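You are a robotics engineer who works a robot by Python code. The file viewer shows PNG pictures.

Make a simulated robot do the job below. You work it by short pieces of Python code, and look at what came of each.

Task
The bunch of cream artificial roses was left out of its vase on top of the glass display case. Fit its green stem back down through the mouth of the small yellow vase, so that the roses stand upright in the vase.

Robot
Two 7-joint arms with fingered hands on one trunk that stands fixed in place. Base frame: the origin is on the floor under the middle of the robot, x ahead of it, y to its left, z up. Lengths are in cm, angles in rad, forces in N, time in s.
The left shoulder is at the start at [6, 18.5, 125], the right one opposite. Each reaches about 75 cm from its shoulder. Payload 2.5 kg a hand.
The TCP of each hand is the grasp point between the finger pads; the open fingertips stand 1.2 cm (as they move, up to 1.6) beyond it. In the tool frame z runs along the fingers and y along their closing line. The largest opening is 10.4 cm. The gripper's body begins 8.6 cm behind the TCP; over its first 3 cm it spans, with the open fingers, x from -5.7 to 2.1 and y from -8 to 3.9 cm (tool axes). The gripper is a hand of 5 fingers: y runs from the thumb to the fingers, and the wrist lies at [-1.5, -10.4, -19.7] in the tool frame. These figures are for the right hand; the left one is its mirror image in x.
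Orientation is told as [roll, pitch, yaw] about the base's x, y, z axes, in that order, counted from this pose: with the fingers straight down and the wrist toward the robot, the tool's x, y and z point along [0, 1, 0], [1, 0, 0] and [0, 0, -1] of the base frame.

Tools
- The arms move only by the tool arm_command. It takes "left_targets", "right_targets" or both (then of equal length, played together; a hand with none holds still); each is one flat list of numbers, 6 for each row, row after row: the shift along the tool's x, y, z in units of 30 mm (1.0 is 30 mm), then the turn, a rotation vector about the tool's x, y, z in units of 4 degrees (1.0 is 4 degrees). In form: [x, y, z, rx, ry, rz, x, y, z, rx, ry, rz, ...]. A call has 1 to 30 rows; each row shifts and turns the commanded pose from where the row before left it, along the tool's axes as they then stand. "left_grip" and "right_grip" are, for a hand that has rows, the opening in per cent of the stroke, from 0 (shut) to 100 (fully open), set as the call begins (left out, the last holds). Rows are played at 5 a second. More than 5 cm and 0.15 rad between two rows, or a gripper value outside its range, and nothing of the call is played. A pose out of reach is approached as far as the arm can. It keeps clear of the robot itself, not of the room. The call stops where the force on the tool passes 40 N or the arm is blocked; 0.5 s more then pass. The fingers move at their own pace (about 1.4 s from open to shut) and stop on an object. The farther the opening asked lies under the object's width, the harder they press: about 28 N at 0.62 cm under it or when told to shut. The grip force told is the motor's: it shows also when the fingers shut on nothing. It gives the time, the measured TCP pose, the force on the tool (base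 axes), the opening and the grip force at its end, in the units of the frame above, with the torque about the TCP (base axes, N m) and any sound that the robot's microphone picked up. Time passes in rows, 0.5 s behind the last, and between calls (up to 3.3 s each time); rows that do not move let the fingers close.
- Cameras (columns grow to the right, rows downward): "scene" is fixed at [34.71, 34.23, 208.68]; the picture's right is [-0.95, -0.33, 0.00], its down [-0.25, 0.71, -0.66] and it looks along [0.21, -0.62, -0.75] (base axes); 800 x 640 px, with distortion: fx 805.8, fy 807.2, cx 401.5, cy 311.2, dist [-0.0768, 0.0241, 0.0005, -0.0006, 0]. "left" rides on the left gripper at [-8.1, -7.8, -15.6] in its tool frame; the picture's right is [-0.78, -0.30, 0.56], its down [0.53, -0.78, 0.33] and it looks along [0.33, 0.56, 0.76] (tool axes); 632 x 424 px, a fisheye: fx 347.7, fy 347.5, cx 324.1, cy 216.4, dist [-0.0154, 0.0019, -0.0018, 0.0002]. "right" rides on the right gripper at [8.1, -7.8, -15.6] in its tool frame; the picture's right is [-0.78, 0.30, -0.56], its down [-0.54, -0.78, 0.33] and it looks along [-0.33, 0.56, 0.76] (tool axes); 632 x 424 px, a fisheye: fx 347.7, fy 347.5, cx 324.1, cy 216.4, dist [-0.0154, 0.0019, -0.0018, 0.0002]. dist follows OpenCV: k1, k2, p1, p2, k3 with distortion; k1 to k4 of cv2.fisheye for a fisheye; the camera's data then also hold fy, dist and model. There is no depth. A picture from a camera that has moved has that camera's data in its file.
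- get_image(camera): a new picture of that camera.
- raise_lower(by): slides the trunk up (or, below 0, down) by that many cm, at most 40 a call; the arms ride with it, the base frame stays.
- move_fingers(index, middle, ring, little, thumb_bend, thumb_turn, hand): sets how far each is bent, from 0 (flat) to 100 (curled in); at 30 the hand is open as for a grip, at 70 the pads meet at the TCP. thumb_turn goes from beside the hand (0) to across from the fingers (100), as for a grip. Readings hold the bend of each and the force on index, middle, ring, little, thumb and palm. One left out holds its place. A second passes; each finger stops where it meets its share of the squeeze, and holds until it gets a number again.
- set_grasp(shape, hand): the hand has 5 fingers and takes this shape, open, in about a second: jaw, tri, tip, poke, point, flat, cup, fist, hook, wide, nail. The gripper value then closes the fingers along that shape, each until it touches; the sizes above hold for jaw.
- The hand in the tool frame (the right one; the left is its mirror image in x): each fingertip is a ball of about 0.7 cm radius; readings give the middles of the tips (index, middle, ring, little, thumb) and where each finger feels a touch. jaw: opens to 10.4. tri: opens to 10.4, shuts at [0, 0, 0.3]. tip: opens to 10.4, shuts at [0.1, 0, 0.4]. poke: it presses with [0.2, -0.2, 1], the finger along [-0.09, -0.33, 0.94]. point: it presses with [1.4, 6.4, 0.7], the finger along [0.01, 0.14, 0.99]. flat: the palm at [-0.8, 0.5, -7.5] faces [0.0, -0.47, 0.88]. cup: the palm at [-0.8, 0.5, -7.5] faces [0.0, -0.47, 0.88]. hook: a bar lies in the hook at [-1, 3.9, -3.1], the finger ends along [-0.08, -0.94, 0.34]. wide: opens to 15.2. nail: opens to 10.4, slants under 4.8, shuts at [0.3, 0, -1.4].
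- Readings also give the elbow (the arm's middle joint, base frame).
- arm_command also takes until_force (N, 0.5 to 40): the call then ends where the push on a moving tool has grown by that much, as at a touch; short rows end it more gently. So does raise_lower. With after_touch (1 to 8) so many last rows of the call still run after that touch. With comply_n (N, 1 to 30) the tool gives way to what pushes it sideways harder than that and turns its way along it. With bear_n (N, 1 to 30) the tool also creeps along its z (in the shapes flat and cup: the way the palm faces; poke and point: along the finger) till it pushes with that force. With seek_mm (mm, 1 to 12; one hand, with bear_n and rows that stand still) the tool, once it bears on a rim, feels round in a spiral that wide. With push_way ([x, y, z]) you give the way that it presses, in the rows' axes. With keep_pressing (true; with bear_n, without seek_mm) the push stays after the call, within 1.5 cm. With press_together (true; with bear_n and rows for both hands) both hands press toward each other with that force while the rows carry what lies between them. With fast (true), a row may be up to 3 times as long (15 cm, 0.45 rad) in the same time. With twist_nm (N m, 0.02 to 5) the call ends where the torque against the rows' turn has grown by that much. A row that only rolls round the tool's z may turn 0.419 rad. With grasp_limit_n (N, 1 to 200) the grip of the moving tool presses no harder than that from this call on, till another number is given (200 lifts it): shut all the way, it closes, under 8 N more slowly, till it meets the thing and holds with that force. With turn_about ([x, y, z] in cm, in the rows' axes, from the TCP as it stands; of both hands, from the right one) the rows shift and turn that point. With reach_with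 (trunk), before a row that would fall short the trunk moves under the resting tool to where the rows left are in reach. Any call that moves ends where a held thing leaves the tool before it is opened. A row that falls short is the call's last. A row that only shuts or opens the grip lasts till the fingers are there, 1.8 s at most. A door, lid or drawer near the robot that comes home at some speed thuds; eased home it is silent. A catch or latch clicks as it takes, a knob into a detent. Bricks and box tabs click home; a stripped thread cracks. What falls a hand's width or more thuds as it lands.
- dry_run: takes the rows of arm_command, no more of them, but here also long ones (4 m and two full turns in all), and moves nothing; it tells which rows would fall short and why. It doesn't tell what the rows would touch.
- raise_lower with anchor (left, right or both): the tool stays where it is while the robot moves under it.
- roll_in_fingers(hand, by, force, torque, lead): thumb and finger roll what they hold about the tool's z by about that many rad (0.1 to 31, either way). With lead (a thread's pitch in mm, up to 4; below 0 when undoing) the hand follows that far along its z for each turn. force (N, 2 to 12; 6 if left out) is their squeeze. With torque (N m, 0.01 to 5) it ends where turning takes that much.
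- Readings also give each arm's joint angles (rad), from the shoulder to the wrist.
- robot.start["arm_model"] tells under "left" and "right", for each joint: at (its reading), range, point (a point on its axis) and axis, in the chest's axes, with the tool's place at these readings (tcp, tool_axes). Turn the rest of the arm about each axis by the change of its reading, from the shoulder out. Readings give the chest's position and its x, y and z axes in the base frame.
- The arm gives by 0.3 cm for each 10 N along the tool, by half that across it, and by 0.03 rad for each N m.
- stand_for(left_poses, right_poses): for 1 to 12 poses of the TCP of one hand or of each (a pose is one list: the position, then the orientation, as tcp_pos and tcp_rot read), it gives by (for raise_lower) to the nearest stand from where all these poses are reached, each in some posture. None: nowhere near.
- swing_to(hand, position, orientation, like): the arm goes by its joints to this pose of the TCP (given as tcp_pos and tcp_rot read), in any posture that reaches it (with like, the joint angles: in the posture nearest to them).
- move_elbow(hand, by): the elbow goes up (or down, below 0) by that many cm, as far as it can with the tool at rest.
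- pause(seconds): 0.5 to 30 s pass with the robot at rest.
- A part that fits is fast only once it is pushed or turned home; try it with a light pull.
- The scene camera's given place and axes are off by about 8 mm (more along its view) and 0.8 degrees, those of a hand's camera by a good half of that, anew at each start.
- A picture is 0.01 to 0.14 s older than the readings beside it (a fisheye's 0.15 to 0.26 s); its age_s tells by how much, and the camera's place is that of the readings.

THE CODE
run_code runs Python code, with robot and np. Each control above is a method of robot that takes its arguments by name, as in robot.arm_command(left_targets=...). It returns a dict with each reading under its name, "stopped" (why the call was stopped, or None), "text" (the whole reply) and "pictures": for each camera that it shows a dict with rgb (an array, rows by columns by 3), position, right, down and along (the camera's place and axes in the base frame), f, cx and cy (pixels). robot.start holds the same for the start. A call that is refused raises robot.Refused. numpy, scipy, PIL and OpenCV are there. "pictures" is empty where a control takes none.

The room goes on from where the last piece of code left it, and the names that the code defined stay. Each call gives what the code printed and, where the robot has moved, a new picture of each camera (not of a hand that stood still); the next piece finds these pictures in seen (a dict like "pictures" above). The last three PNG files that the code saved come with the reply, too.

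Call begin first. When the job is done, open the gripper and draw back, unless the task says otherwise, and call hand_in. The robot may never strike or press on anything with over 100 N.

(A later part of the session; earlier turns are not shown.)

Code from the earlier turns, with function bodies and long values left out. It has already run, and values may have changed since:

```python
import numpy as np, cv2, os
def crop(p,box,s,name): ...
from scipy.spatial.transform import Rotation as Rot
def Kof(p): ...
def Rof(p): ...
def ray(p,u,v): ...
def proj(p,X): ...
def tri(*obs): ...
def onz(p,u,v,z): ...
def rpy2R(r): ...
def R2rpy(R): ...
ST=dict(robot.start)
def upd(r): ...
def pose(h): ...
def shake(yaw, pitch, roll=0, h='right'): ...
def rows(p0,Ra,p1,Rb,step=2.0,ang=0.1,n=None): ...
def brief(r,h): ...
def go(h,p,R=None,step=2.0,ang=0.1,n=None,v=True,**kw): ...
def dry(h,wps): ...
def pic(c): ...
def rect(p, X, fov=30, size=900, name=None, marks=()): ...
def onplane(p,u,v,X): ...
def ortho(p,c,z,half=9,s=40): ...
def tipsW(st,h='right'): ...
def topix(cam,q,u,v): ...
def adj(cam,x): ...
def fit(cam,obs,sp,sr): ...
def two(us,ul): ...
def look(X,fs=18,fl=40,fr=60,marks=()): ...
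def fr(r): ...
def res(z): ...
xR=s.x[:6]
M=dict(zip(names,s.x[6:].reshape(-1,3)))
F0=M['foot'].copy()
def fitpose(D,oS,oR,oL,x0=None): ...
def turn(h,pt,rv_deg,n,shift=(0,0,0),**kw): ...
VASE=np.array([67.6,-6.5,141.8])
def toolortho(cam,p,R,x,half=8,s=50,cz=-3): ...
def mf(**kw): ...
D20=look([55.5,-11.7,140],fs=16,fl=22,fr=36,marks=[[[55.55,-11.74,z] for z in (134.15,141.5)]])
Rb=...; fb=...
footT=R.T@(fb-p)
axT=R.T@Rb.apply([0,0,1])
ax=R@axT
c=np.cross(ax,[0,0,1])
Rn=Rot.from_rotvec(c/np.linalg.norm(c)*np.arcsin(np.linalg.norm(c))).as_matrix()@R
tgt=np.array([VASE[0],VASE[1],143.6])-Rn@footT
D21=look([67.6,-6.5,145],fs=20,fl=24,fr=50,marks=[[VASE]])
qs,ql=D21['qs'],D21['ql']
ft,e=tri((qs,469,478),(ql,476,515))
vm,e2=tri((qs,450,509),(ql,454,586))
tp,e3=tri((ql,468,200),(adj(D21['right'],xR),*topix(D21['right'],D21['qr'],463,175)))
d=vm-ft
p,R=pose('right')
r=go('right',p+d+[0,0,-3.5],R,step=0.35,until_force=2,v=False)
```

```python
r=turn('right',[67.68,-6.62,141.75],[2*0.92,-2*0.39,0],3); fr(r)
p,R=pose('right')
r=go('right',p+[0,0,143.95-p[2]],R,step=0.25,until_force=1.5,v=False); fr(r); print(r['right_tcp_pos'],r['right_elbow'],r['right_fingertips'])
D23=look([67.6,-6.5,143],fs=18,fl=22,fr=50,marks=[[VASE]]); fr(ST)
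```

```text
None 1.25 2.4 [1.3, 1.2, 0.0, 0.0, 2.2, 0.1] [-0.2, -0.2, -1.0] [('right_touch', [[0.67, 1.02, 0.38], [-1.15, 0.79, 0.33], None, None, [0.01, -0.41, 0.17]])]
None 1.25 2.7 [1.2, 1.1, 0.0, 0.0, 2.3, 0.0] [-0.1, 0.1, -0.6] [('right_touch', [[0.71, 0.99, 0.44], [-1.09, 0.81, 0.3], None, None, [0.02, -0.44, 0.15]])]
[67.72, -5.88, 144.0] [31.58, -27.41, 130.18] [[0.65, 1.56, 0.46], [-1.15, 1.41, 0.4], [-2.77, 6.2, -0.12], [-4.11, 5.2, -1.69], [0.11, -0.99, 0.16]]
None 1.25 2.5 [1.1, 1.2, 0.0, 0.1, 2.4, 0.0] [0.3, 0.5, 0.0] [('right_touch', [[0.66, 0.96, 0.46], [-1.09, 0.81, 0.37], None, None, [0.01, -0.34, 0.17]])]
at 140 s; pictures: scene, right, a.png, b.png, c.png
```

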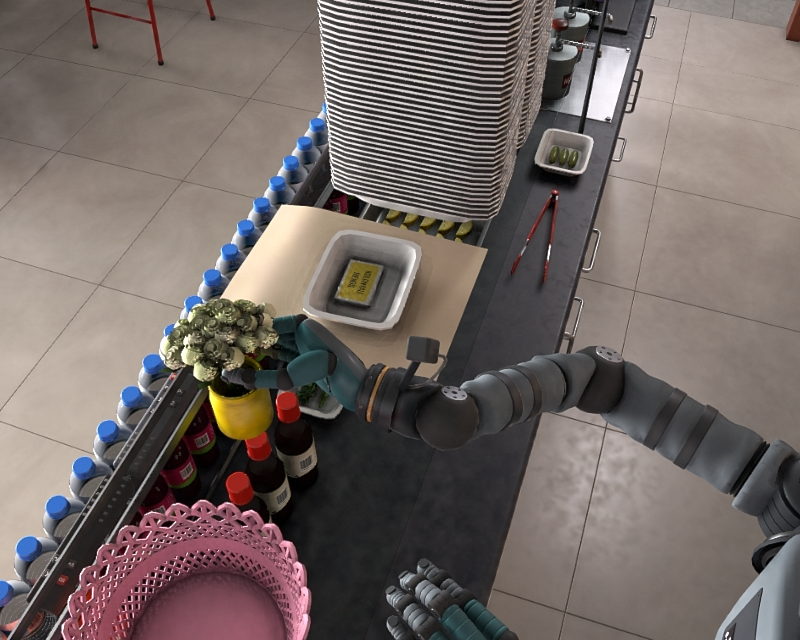

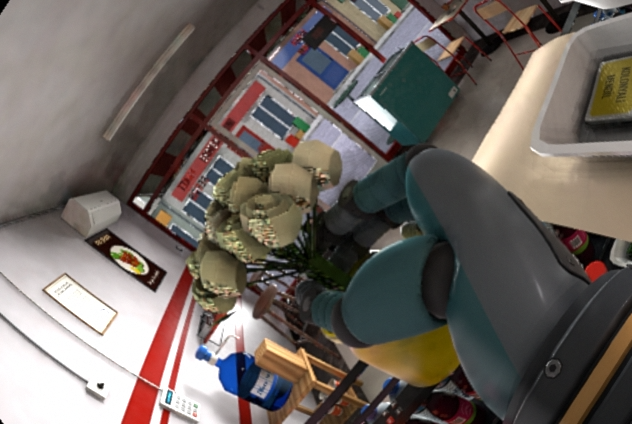

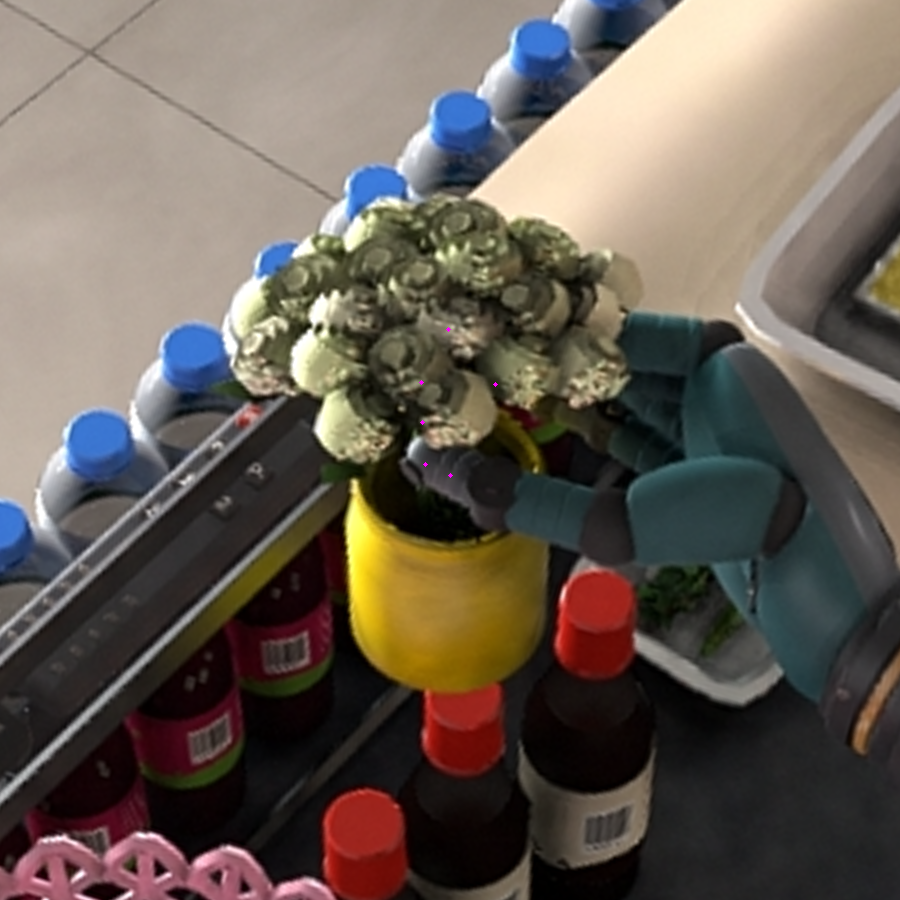

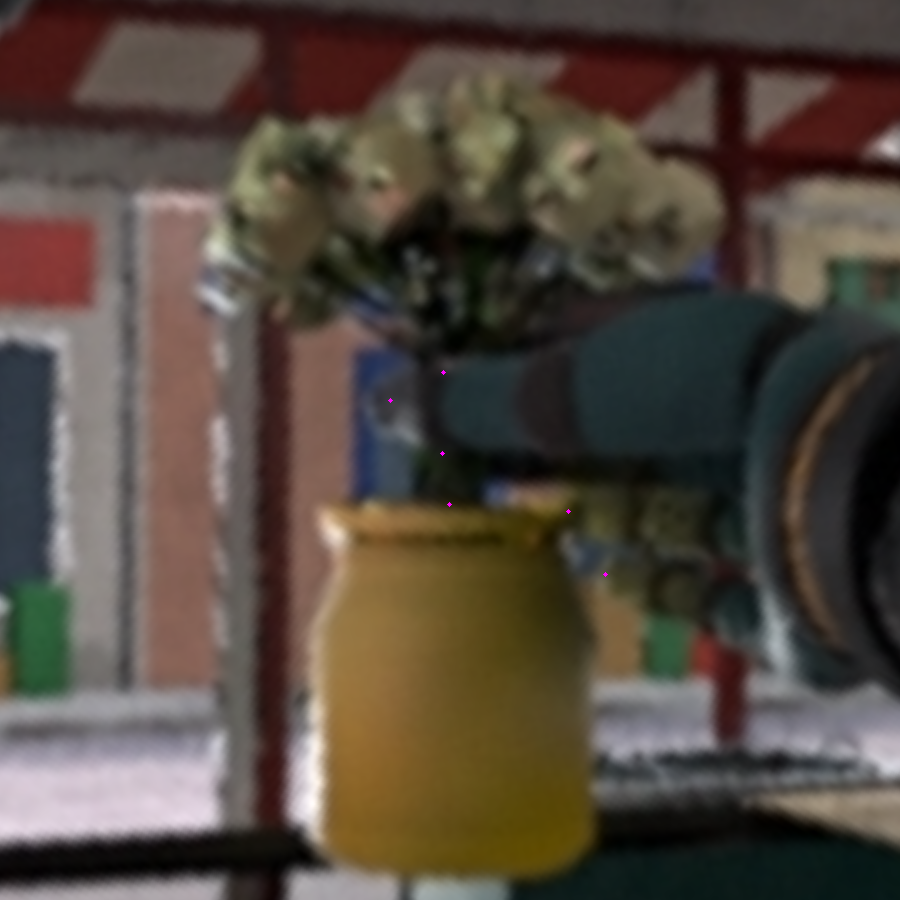

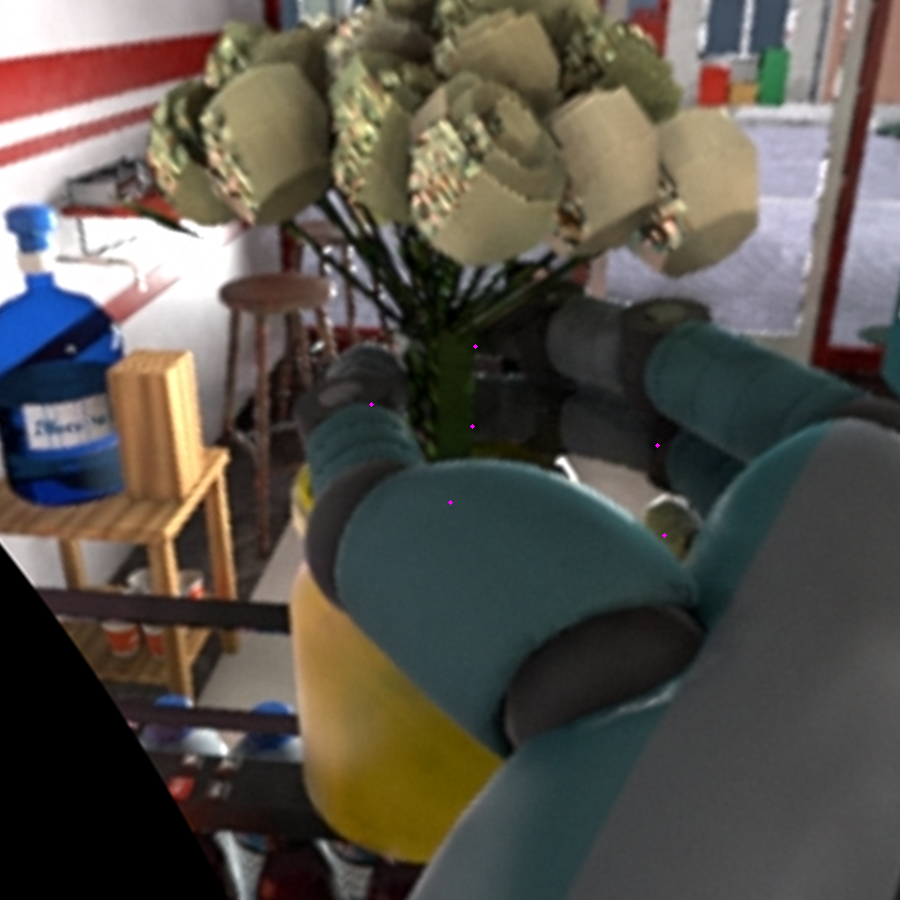

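```python
mf(middle=32)
for i in range(6):
    r=upd(robot.pause(seconds=1.0)); print(r['right_bend'],r['right_finger forces'],r['right_fingertips'][:2],r['right_fingertips'][4])
    if r['right_bend'][1]<37: break
D24=look([67.6,-6.5,143],fs=18,fl=22,fr=50,marks=[[VASE]]); fr(ST)
```

```text
None fingers 1.18 [62.0, 51.0, 28.0, 38.0, 67.0, 100.0] [1.5, 0.1, 0.0, 0.1, 1.5, 0.1] [[0.65, 1.56, 0.46], [-1.07, 3.01, 0.65], [-2.77, 6.2, -0.12], [-4.11, 5.2, -1.69], [0.07, -0.88, 0.06]] [[0.59, 1.18, 0.26], None, None, None, [-0.06, -0.36, 0.13]]
[62.0, 50.0, 28.0, 38.0, 67.0, 100.0] [1.6, 0.1, 0.0, 0.0, 1.4, 0.1] [[0.65, 1.56, 0.46], [-1.04, 3.06, 0.81]] [0.07, -0.88, 0.06]
[62.0, 50.0, 28.0, 38.0, 67.0, 100.0] [1.5, 0.0, 0.0, 0.0, 1.5, 0.0] [[0.65, 1.56, 0.46], [-1.04, 3.06, 0.81]] [0.07, -0.88, 0.06]
[62.0, 50.0, 28.0, 38.0, 67.0, 100.0] [1.4, 0.0, 0.0, 0.0, 1.5, 0.0] [[0.65, 1.56, 0.46], [-1.04, 3.06, 0.81]] [0.07, -0.88, 0.06]
[62.0, 50.0, 28.0, 38.0, 67.0, 100.0] [1.5, 0.1, 0.0, 0.0, 1.6, 0.0] [[0.65, 1.56, 0.46], [-1.04, 3.06, 0.81]] [0.07, -0.88, 0.06]
[62.0, 50.0, 28.0, 38.0, 67.0, 100.0] [1.5, 0.0, 0.1, 0.0, 1.6, 0.0] [[0.65, 1.56, 0.46], [-1.04, 3.06, 0.81]] [0.07, -0.88, 0.06]
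[62.0, 50.0, 28.0, 38.0, 67.0, 100.0] [1.5, 0.1, 0.1, 0.0, 1.6, 0.1] [[0.65, 1.56, 0.46], [-1.04, 3.06, 0.81]] [0.07, -0.88, 0.06]
None 1.18 1.1 [1.5, 0.1, 0.0, 0.1, 1.5, 0.1] [1.4, -1.1, 0.9] [('right_touch', [[0.67, 1.07, 0.37], None, None, None, [0.0, -0.33, 0.12]])]
at 147 s; pictures: scene, a.png, b.png, c.png
```

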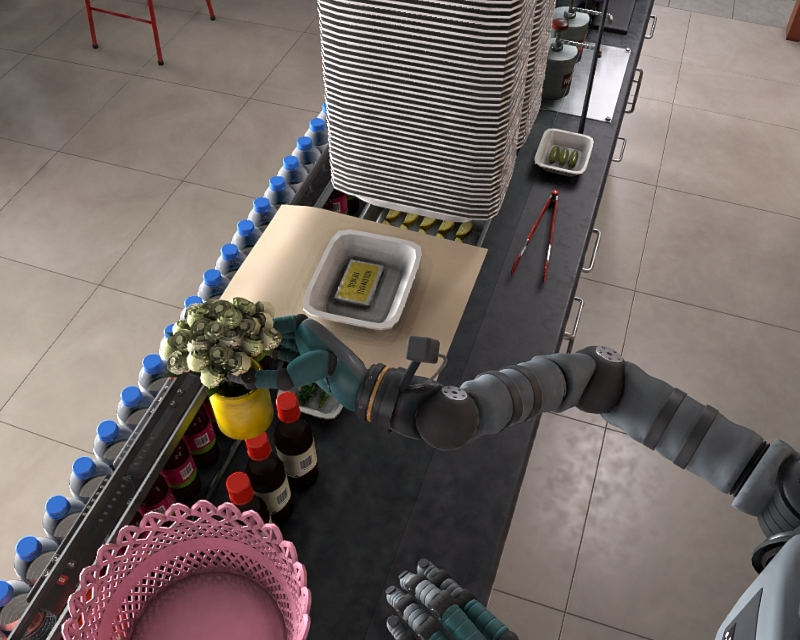

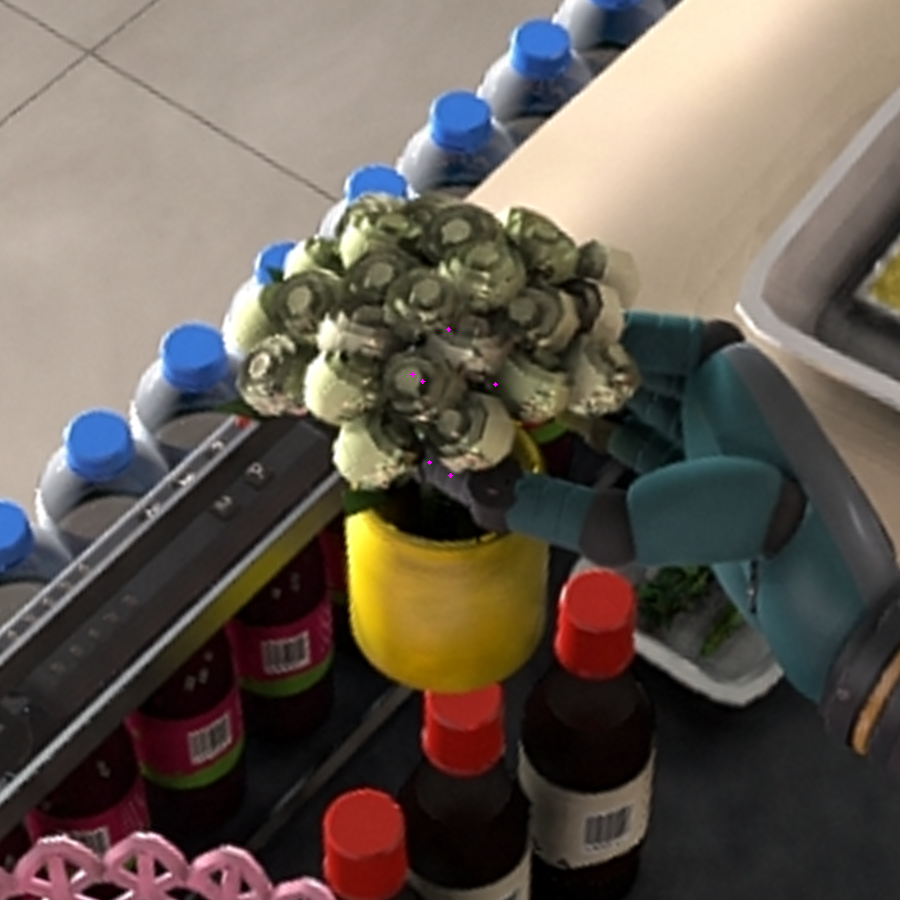

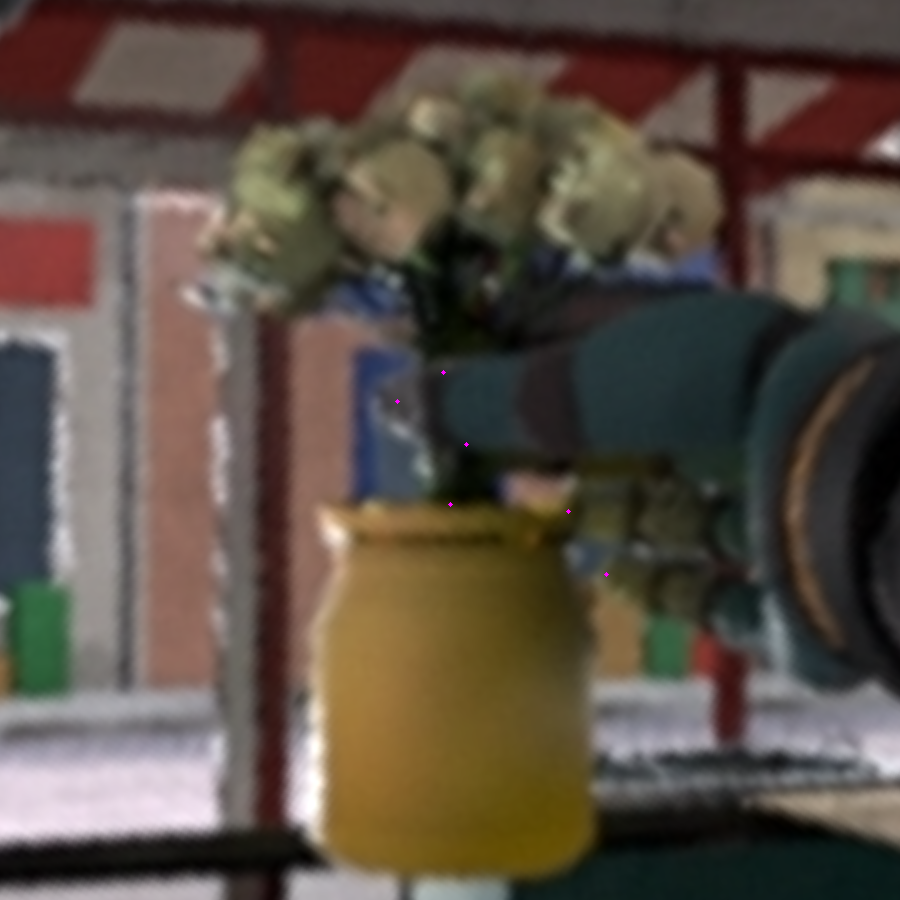

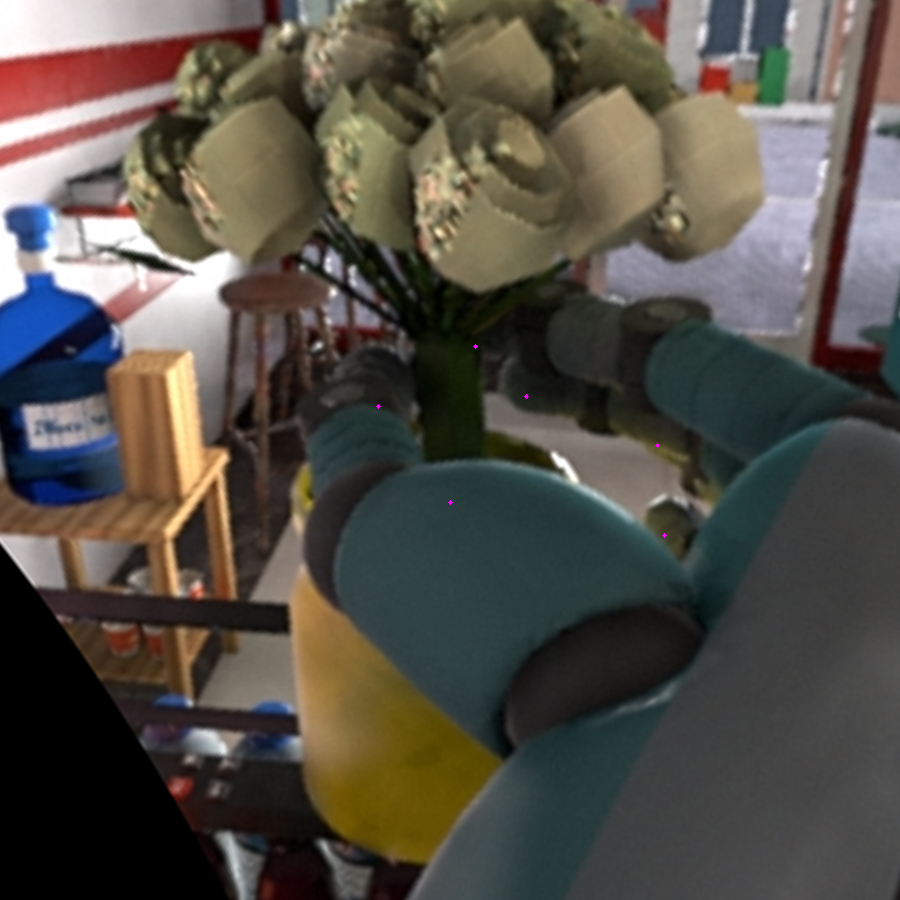

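```python
r=mf(middle=25)
for i in range(4):
    r=upd(robot.pause(seconds=1.0)); print(r['right_bend'],r['right_finger forces'],r['right_fingertips'][:2],r['right_fingertips'][4])
    if r['right_bend'][1]<37: break
print(r['text'][r['text'].find('right_tcp_pos'):])
```

```text
None fingers 1.18 [62.0, 39.0, 28.0, 38.0, 67.0, 100.0] [1.5, 0.0, 0.0, 0.0, 1.5, 0.0] [[0.65, 1.56, 0.46], [-1.08, 4.56, 0.7], [-2.77, 6.2, -0.12], [-4.11, 5.2, -1.69], [0.07, -0.88, 0.06]] [[0.7, 1.15, 0.35], None, None, None, [0.01, -0.26, 0.05]]
[62.0, 39.0, 28.0, 38.0, 67.0, 100.0] [1.6, 0.1, 0.0, 0.0, 1.5, 0.0] [[0.65, 1.56, 0.46], [-1.08, 4.56, 0.7]] [0.07, -0.88, 0.06]
[62.0, 39.0, 28.0, 38.0, 67.0, 100.0] [1.5, 0.0, 0.1, 0.0, 1.5, 0.0] [[0.65, 1.56, 0.46], [-1.08, 4.56, 0.7]] [0.07, -0.88, 0.06]
[62.0, 39.0, 28.0, 38.0, 67.0, 100.0] [1.5, 0.1, 0.0, 0.0, 1.5, 0.1] [[0.65, 1.56, 0.46], [-1.08, 4.56, 0.7]] [0.07, -0.88, 0.06]
[62.0, 39.0, 28.0, 38.0, 67.0, 100.0] [1.4, 0.0, 0.0, 0.0, 1.6, 0.0] [[0.65, 1.56, 0.46], [-1.08, 4.56, 0.7]] [0.07, -0.88, 0.06]
right_tcp_pos: [67.71, -5.89, 144.01]
right_tcp_rot: [1.601, -0.055, -0.957]
right_contact_force: [-0.1, -1.0, -0.6]
right_mean force: [0.06, 0.07, -0.14]
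right_ft_torque: [0.0, 0.02, 0.01]
right_gripper_width: 1.18
right_gripper_force: 1.3
right_shape: fingers
right_bend: [62.0, 39.0, 28.0, 38.0, 67.0, 100.0]
right_finger forces: [1.4, 0.0, 0.0, 0.0, 1.6, 0.0]
right_fingertips: [[0.65, 1.56, 0.46], [-1.08, 4.56, 0.7], [-2.77, 6.2, -0.12], [-4.11, 5.2, -1.69], [0.07, -0.88, 0.06]]
right_touch: [[0.66, 1.2, 0.33], -, -, -, [-0.1, -0.3, 0.04]]
right_joint angles: [1.566, 0.401, -1.098, 1.438, 0.122, -1.08, 2.618]
right_elbow: [31.58, -27.41, 130.18]
trunk travel left (down, up): [-84.6, 0.4]
chest position: [0.39, 0.11, 129.47]
chest axes: [[1.0, 0.0, -0.0036], [0.0, 1.0, -0.0009], [0.0036, 0.0009, 1.0]]
at 152 s; pictures: scene
```

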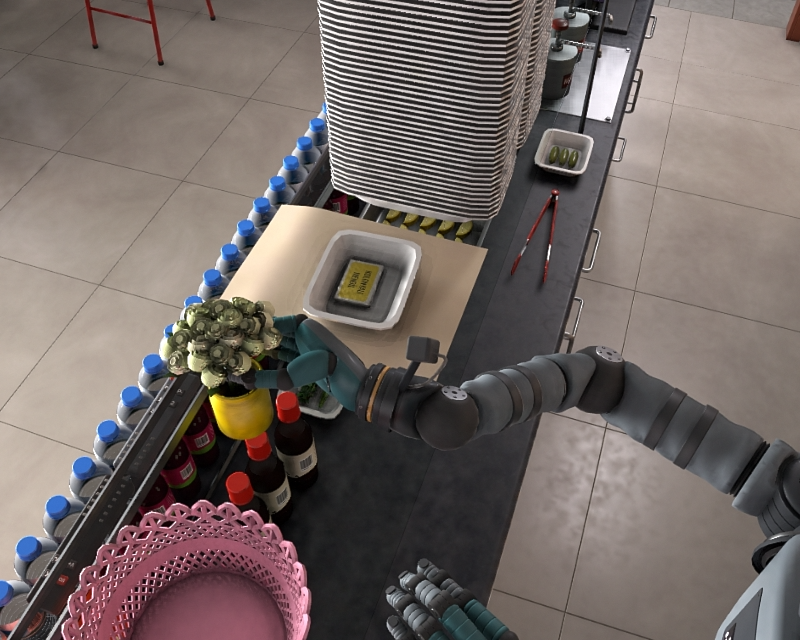

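```python
r=mf(middle=28,little=28)
M['rim']=F0+[0,0,4.3]
fb,Rb=fitpose(D24,{'b1':(265,372),'b2':(299,299),'b3':(383,275),'b4':(428,295),'b5':(486,259),'b6':(457,233),'b7':(526,320),'b9':(408,380)},{'G':(526,155),'top':(446,338)},{'rim':(464,505)},x0=np.array([67.7,-6.6,137.4,0,0,0.1]))
```

```text
None fingers 1.19 [62.0, 31.0, 28.0, 38.0, 67.0, 100.0] [1.5, 0.0, 0.0, 0.0, 1.5, 0.0] [[0.65, 1.56, 0.46], [-1.04, 5.65, 0.55], [-2.77, 6.2, -0.12], [-4.11, 5.2, -1.69], [0.07, -0.88, 0.06]] [[0.7, 1.12, 0.32], None, None, None, [-0.03, -0.3, 0.12]]
foot [ 67.83  -7.19 137.52] rotvec [-4.6 -0.5 11.1] axis [-0.016  0.08   0.997] tilt 4.7 res 1.07
at 153 s; pictures: scene
```

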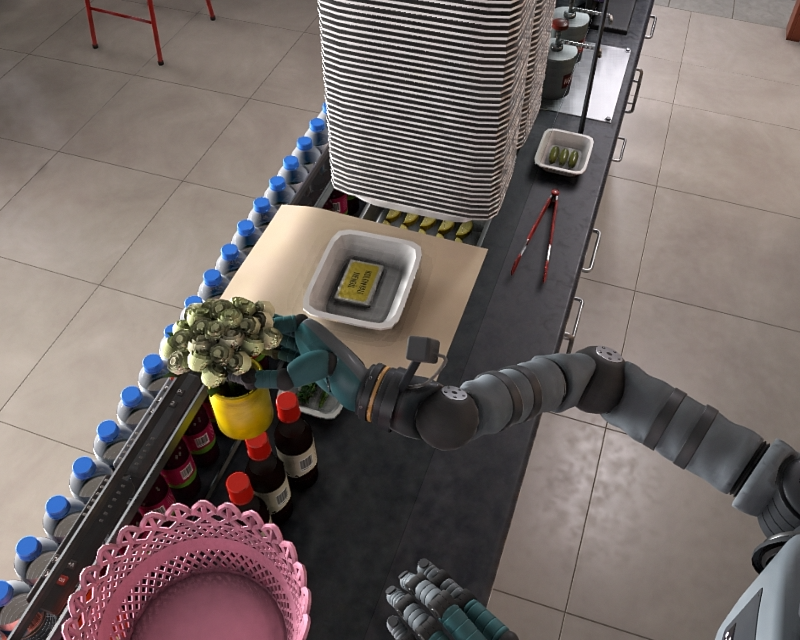

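```python
r=turn('right',[67.72,-6.65,144.3],[4.6,0.9,0],6); fr(r)
p,R=pose('right')
r=go('right',p+[0,0,142.8-p[2]],R,step=0.15,until_force=1.5,v=False); fr(r); print(r['right_tcp_pos'],r['right_elbow'],r['right_fingertips'])
D25=look([67.6,-6.5,143],fs=18,fl=22,fr=50,marks=[[VASE]]); fr(ST); print(ST['right_mean force'])
```

```text
None 1.19 1.8 [1.5, 0.1, 0.0, 0.1, 1.3, 0.0] [0.8, 0.0, -0.2] [('right_touch', [[0.66, 1.1, 0.33], None, None, None, [-0.06, -0.36, 0.08]])]
None 1.19 1.0 [1.4, 0.0, 0.0, 0.0, 1.4, 0.0] [-0.1, -1.1, -0.7] [('right_touch', [[0.73, 1.1, 0.23], None, None, None, [-0.05, -0.38, 0.16]])]
[67.59, -5.98, 142.77] [31.57, -27.27, 128.47] [[0.65, 1.56, 0.46], [-1.08, 5.77, 0.49], [-2.77, 6.2, -0.12], [-4.11, 5.2, -1.69], [0.07, -0.88, 0.06]]
None 1.19 1.7 [1.4, 0.0, 0.1, 0.0, 1.4, 0.1] [-0.4, 0.5, 0.4] [('right_touch', [[0.76, 1.02, 0.32], None, None, None, [0.04, -0.33, 0.07]])]
[-0.06, -0.37, -0.35]
at 158 s; pictures: scene, right, a.png, b.png, c.png
```

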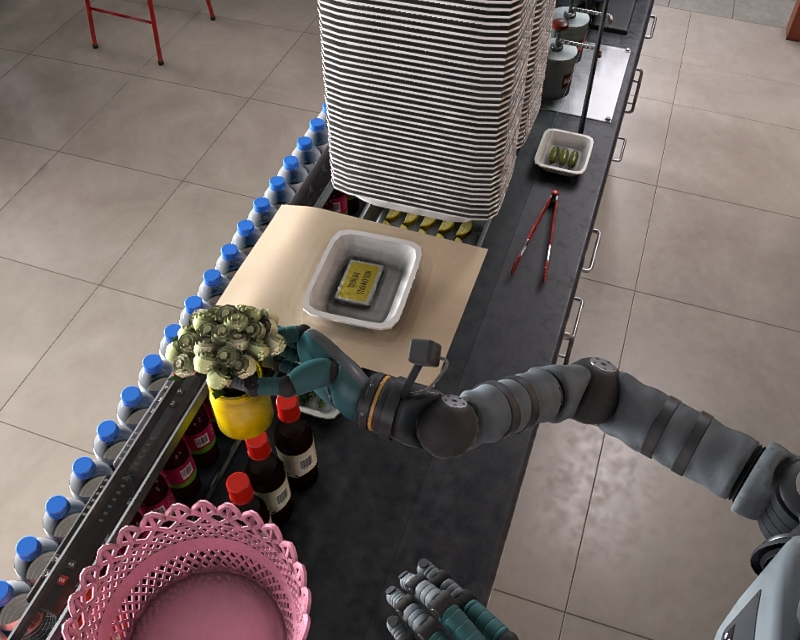

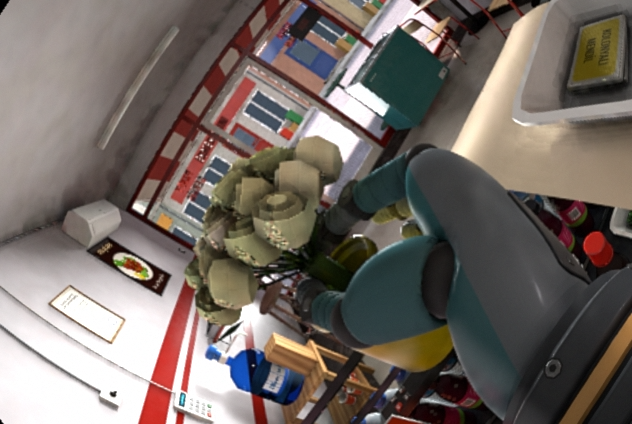

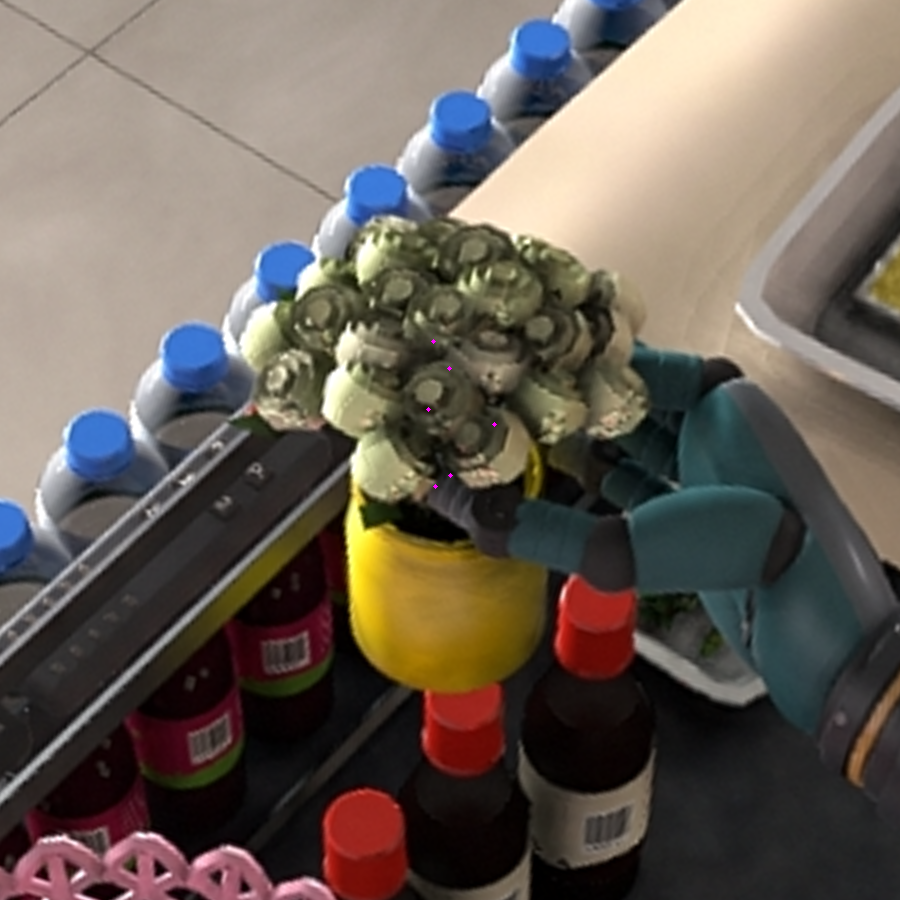

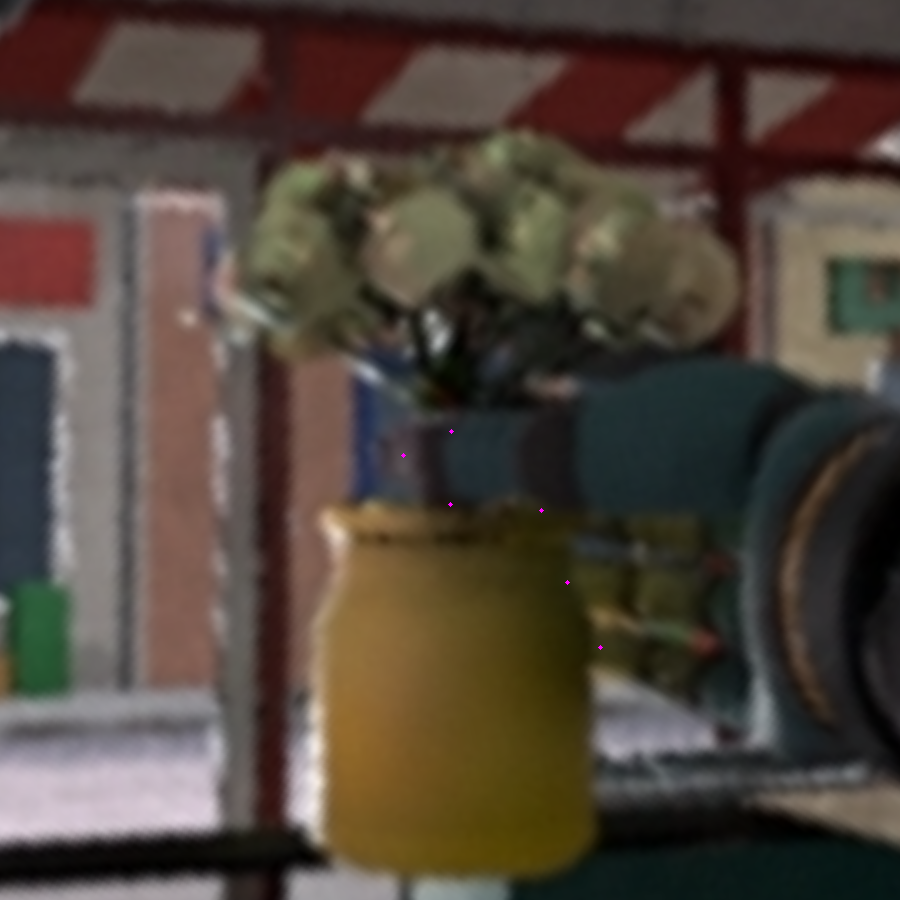

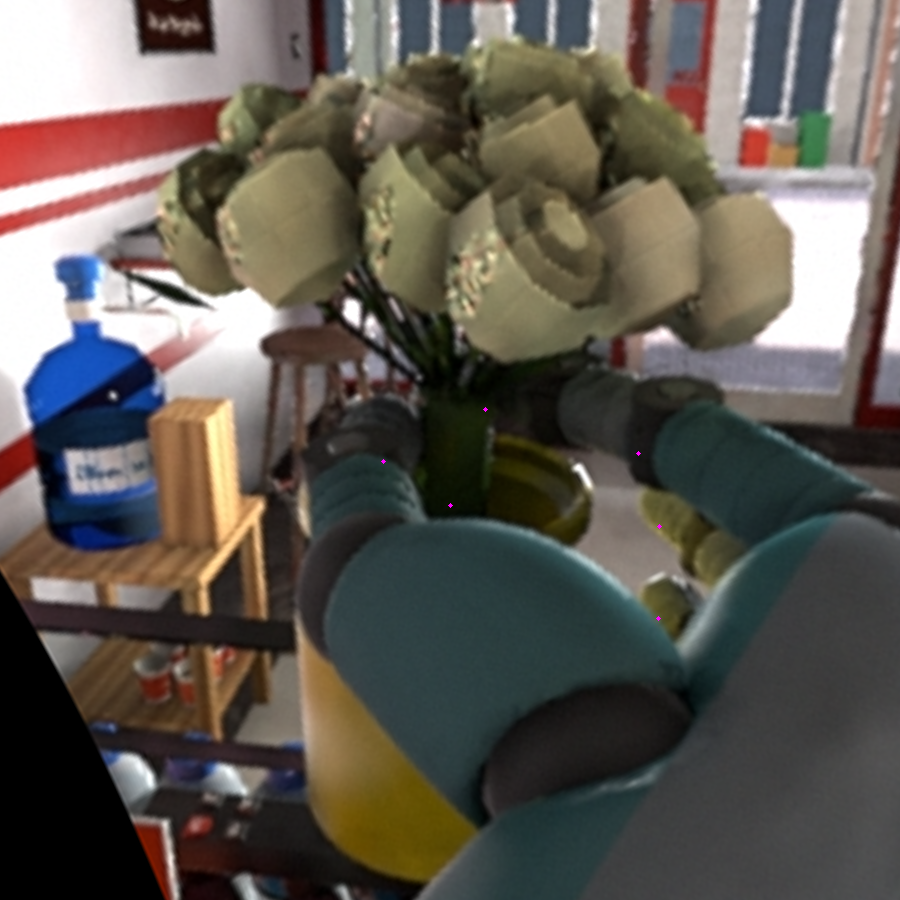

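```python
r=mf(index=57,thumb_bend=59)
D26=look([67.6,-6.5,143],fs=18,fl=22,fr=50,marks=[[VASE]]); fr(ST); print(ST['right_fingertips'])
```

```text
None fingers 2.8 [57.0, 28.0, 28.0, 38.0, 57.0, 100.0] [0.0, 0.0, 0.0, 0.0, 0.1, 0.0] [[0.72, 2.33, 0.51], [-1.06, 6.21, 0.34], [-2.77, 6.2, -0.12], [-4.11, 5.2, -1.69], [0.02, -2.08, 0.02]] None
None 2.82 0.0 [0.1, 0.0, 0.0, 0.1, 0.1, 0.0] [0.4, 0.0, -0.8] [('right_touch', [[0.76, 1.02, 0.32], None, None, None, [0.04, -0.33, 0.07]])]
[[0.82, 2.32, 0.44], [-1.06, 6.21, 0.34], [-2.77, 6.2, -0.12], [-4.11, 5.2, -1.69], [0.02, -2.08, 0.02]]
at 159 s; pictures: scene, right, a.png, b.png, c.png
```

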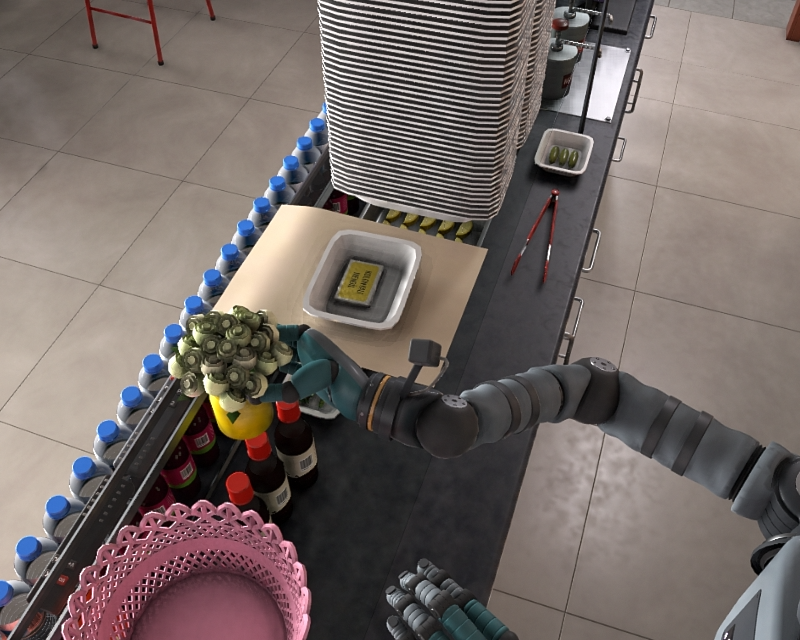

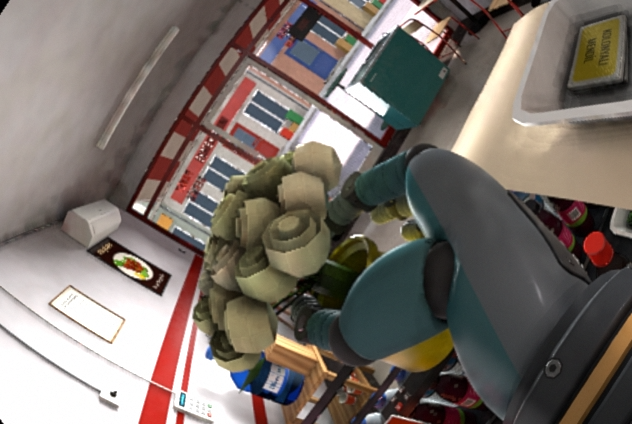

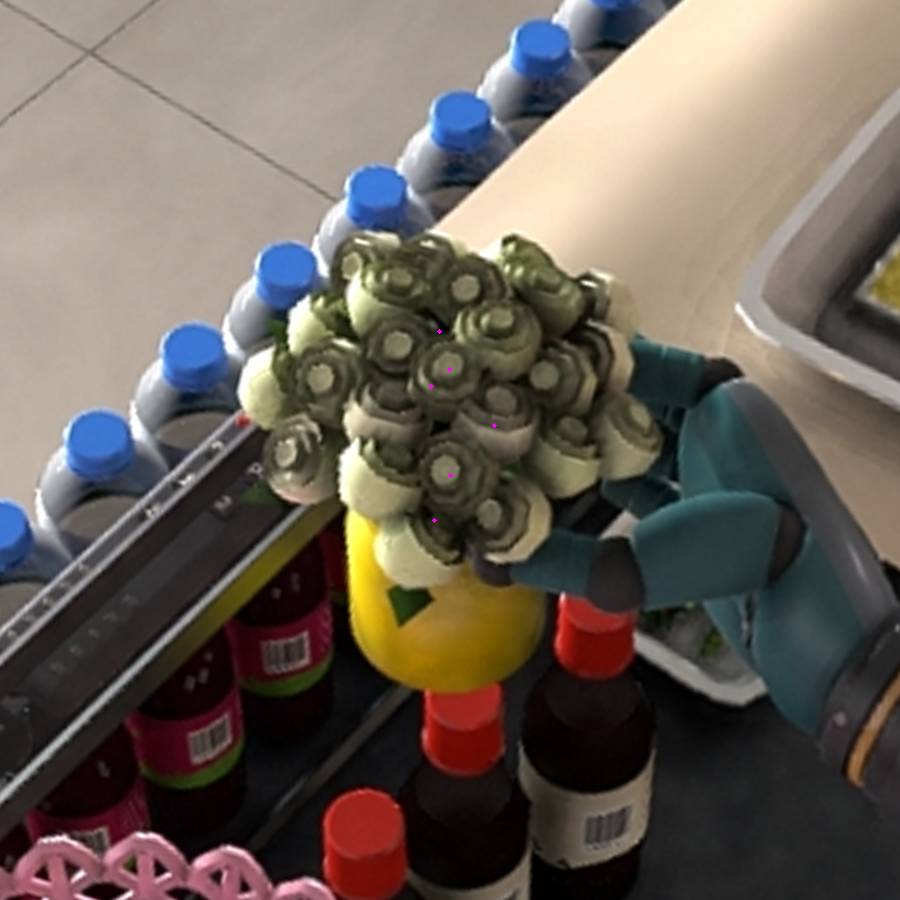

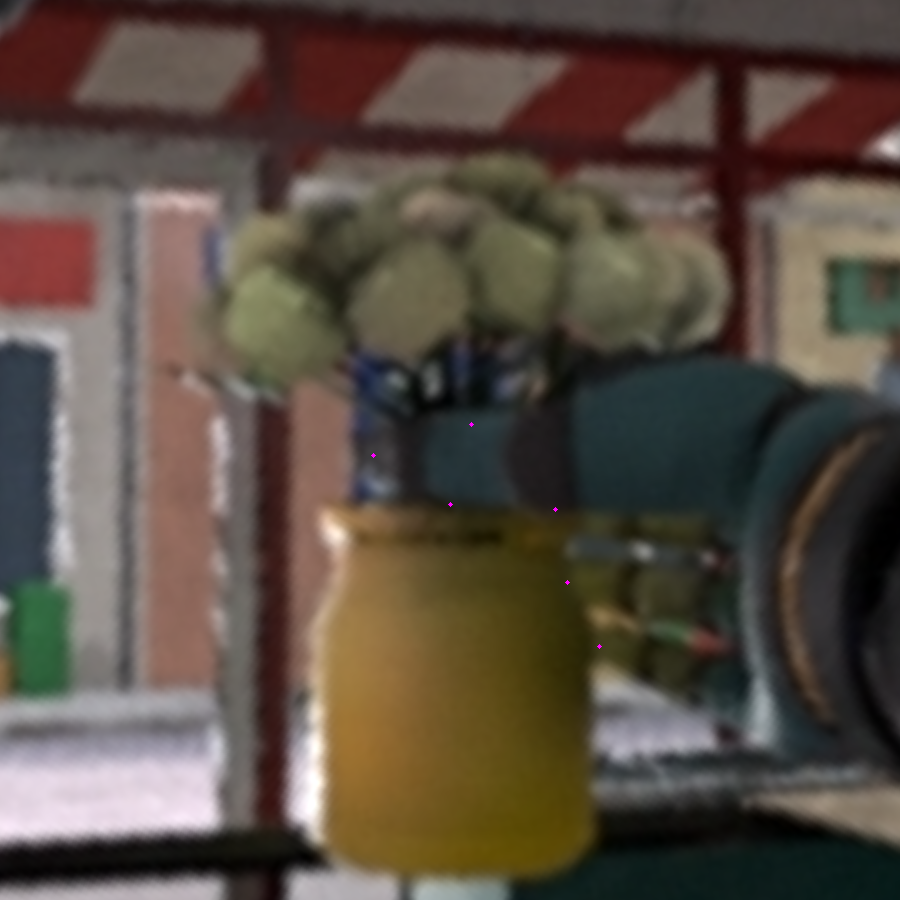

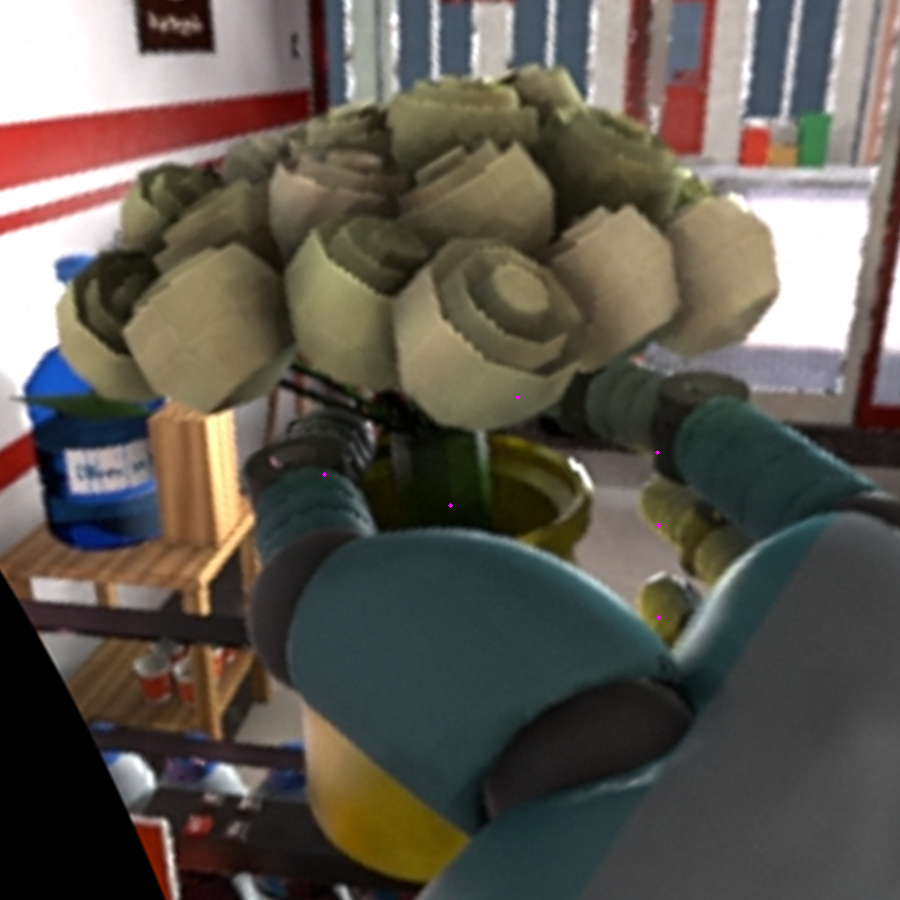

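```python
fb,Rb=fitpose(D26,{'b1':(284,455),'b2':(322,376),'b3':(397,345),'b4':(448,368),'b5':(497,323),'b6':(465,288),'b7':(546,377),'b8':(501,402),'b9':(445,471),'F':(572,431)},{'G':(517,290)},{'b5':(500,158)},x0=np.array([67.7,-6.6,135.4,0,0,0.1]))
print('axis at rim',fb+Rb.apply([0,0,1])*(141.75-fb[2])/Rb.apply([0,0,1])[2])
r=upd(robot.pause(seconds=4)); print(r['right_mean force'],r['right_finger forces'])
```

```text
foot [ 67.25  -7.1  135.5 ] rotvec [-5.7 -1.2 16.5] axis [-0.035  0.095  0.995] tilt 5.8 res 0.5
axis at rim [ 67.03696842  -6.5016263  141.75      ]
[-0.02, -0.01, -0.2] [0.0, 0.1, 0.0, 0.0, 0.1, 0.0]
at 163 s; pictures: scene
```

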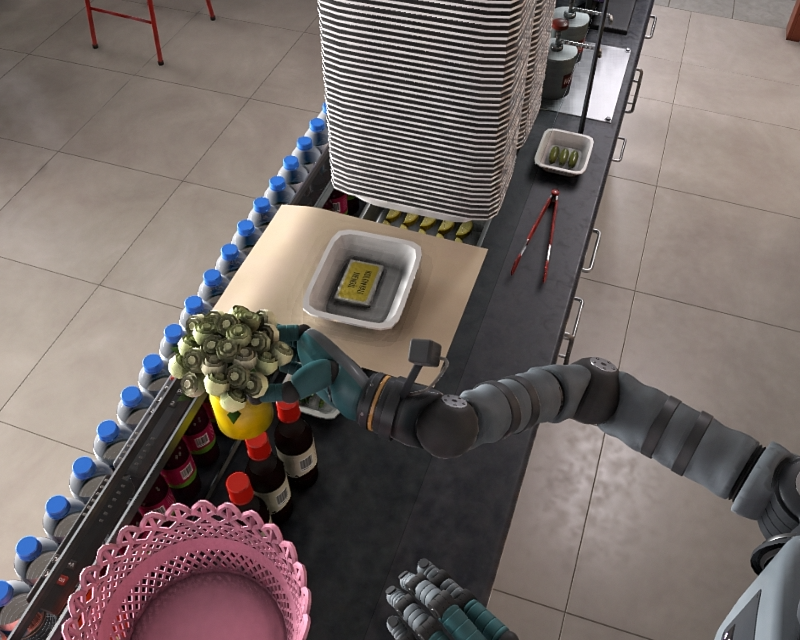

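```python
r=mf(index=50,thumb_bend=55)
D27=look([67.6,-6.5,143],fs=18,fl=22,fr=50,marks=[[VASE]]); fr(ST); print(ST['right_fingertips'])
```

```text
None fingers 4.47 [51.0, 28.0, 28.0, 38.0, 49.0, 100.0] [0.1, 0.0, 0.0, 0.1, 0.1, 0.0] [[0.56, 3.19, 0.36], [-1.06, 6.21, 0.34], [-2.77, 6.2, -0.12], [-4.11, 5.2, -1.69], [-0.04, -2.63, 0.32]] None
None 4.51 0.1 [0.1, 0.0, 0.1, 0.1, 0.1, 0.0] [0.0, -0.5, 0.0] [('right_touch', [[0.76, 1.02, 0.32], None, None, None, [0.04, -0.33, 0.07]])]
[[0.58, 3.32, 0.4], [-1.06, 6.21, 0.34], [-2.77, 6.2, -0.12], [-4.11, 5.2, -1.69], [-0.04, -2.63, 0.32]]
at 165 s; pictures: scene, right, a.png, b.png, c.png
```

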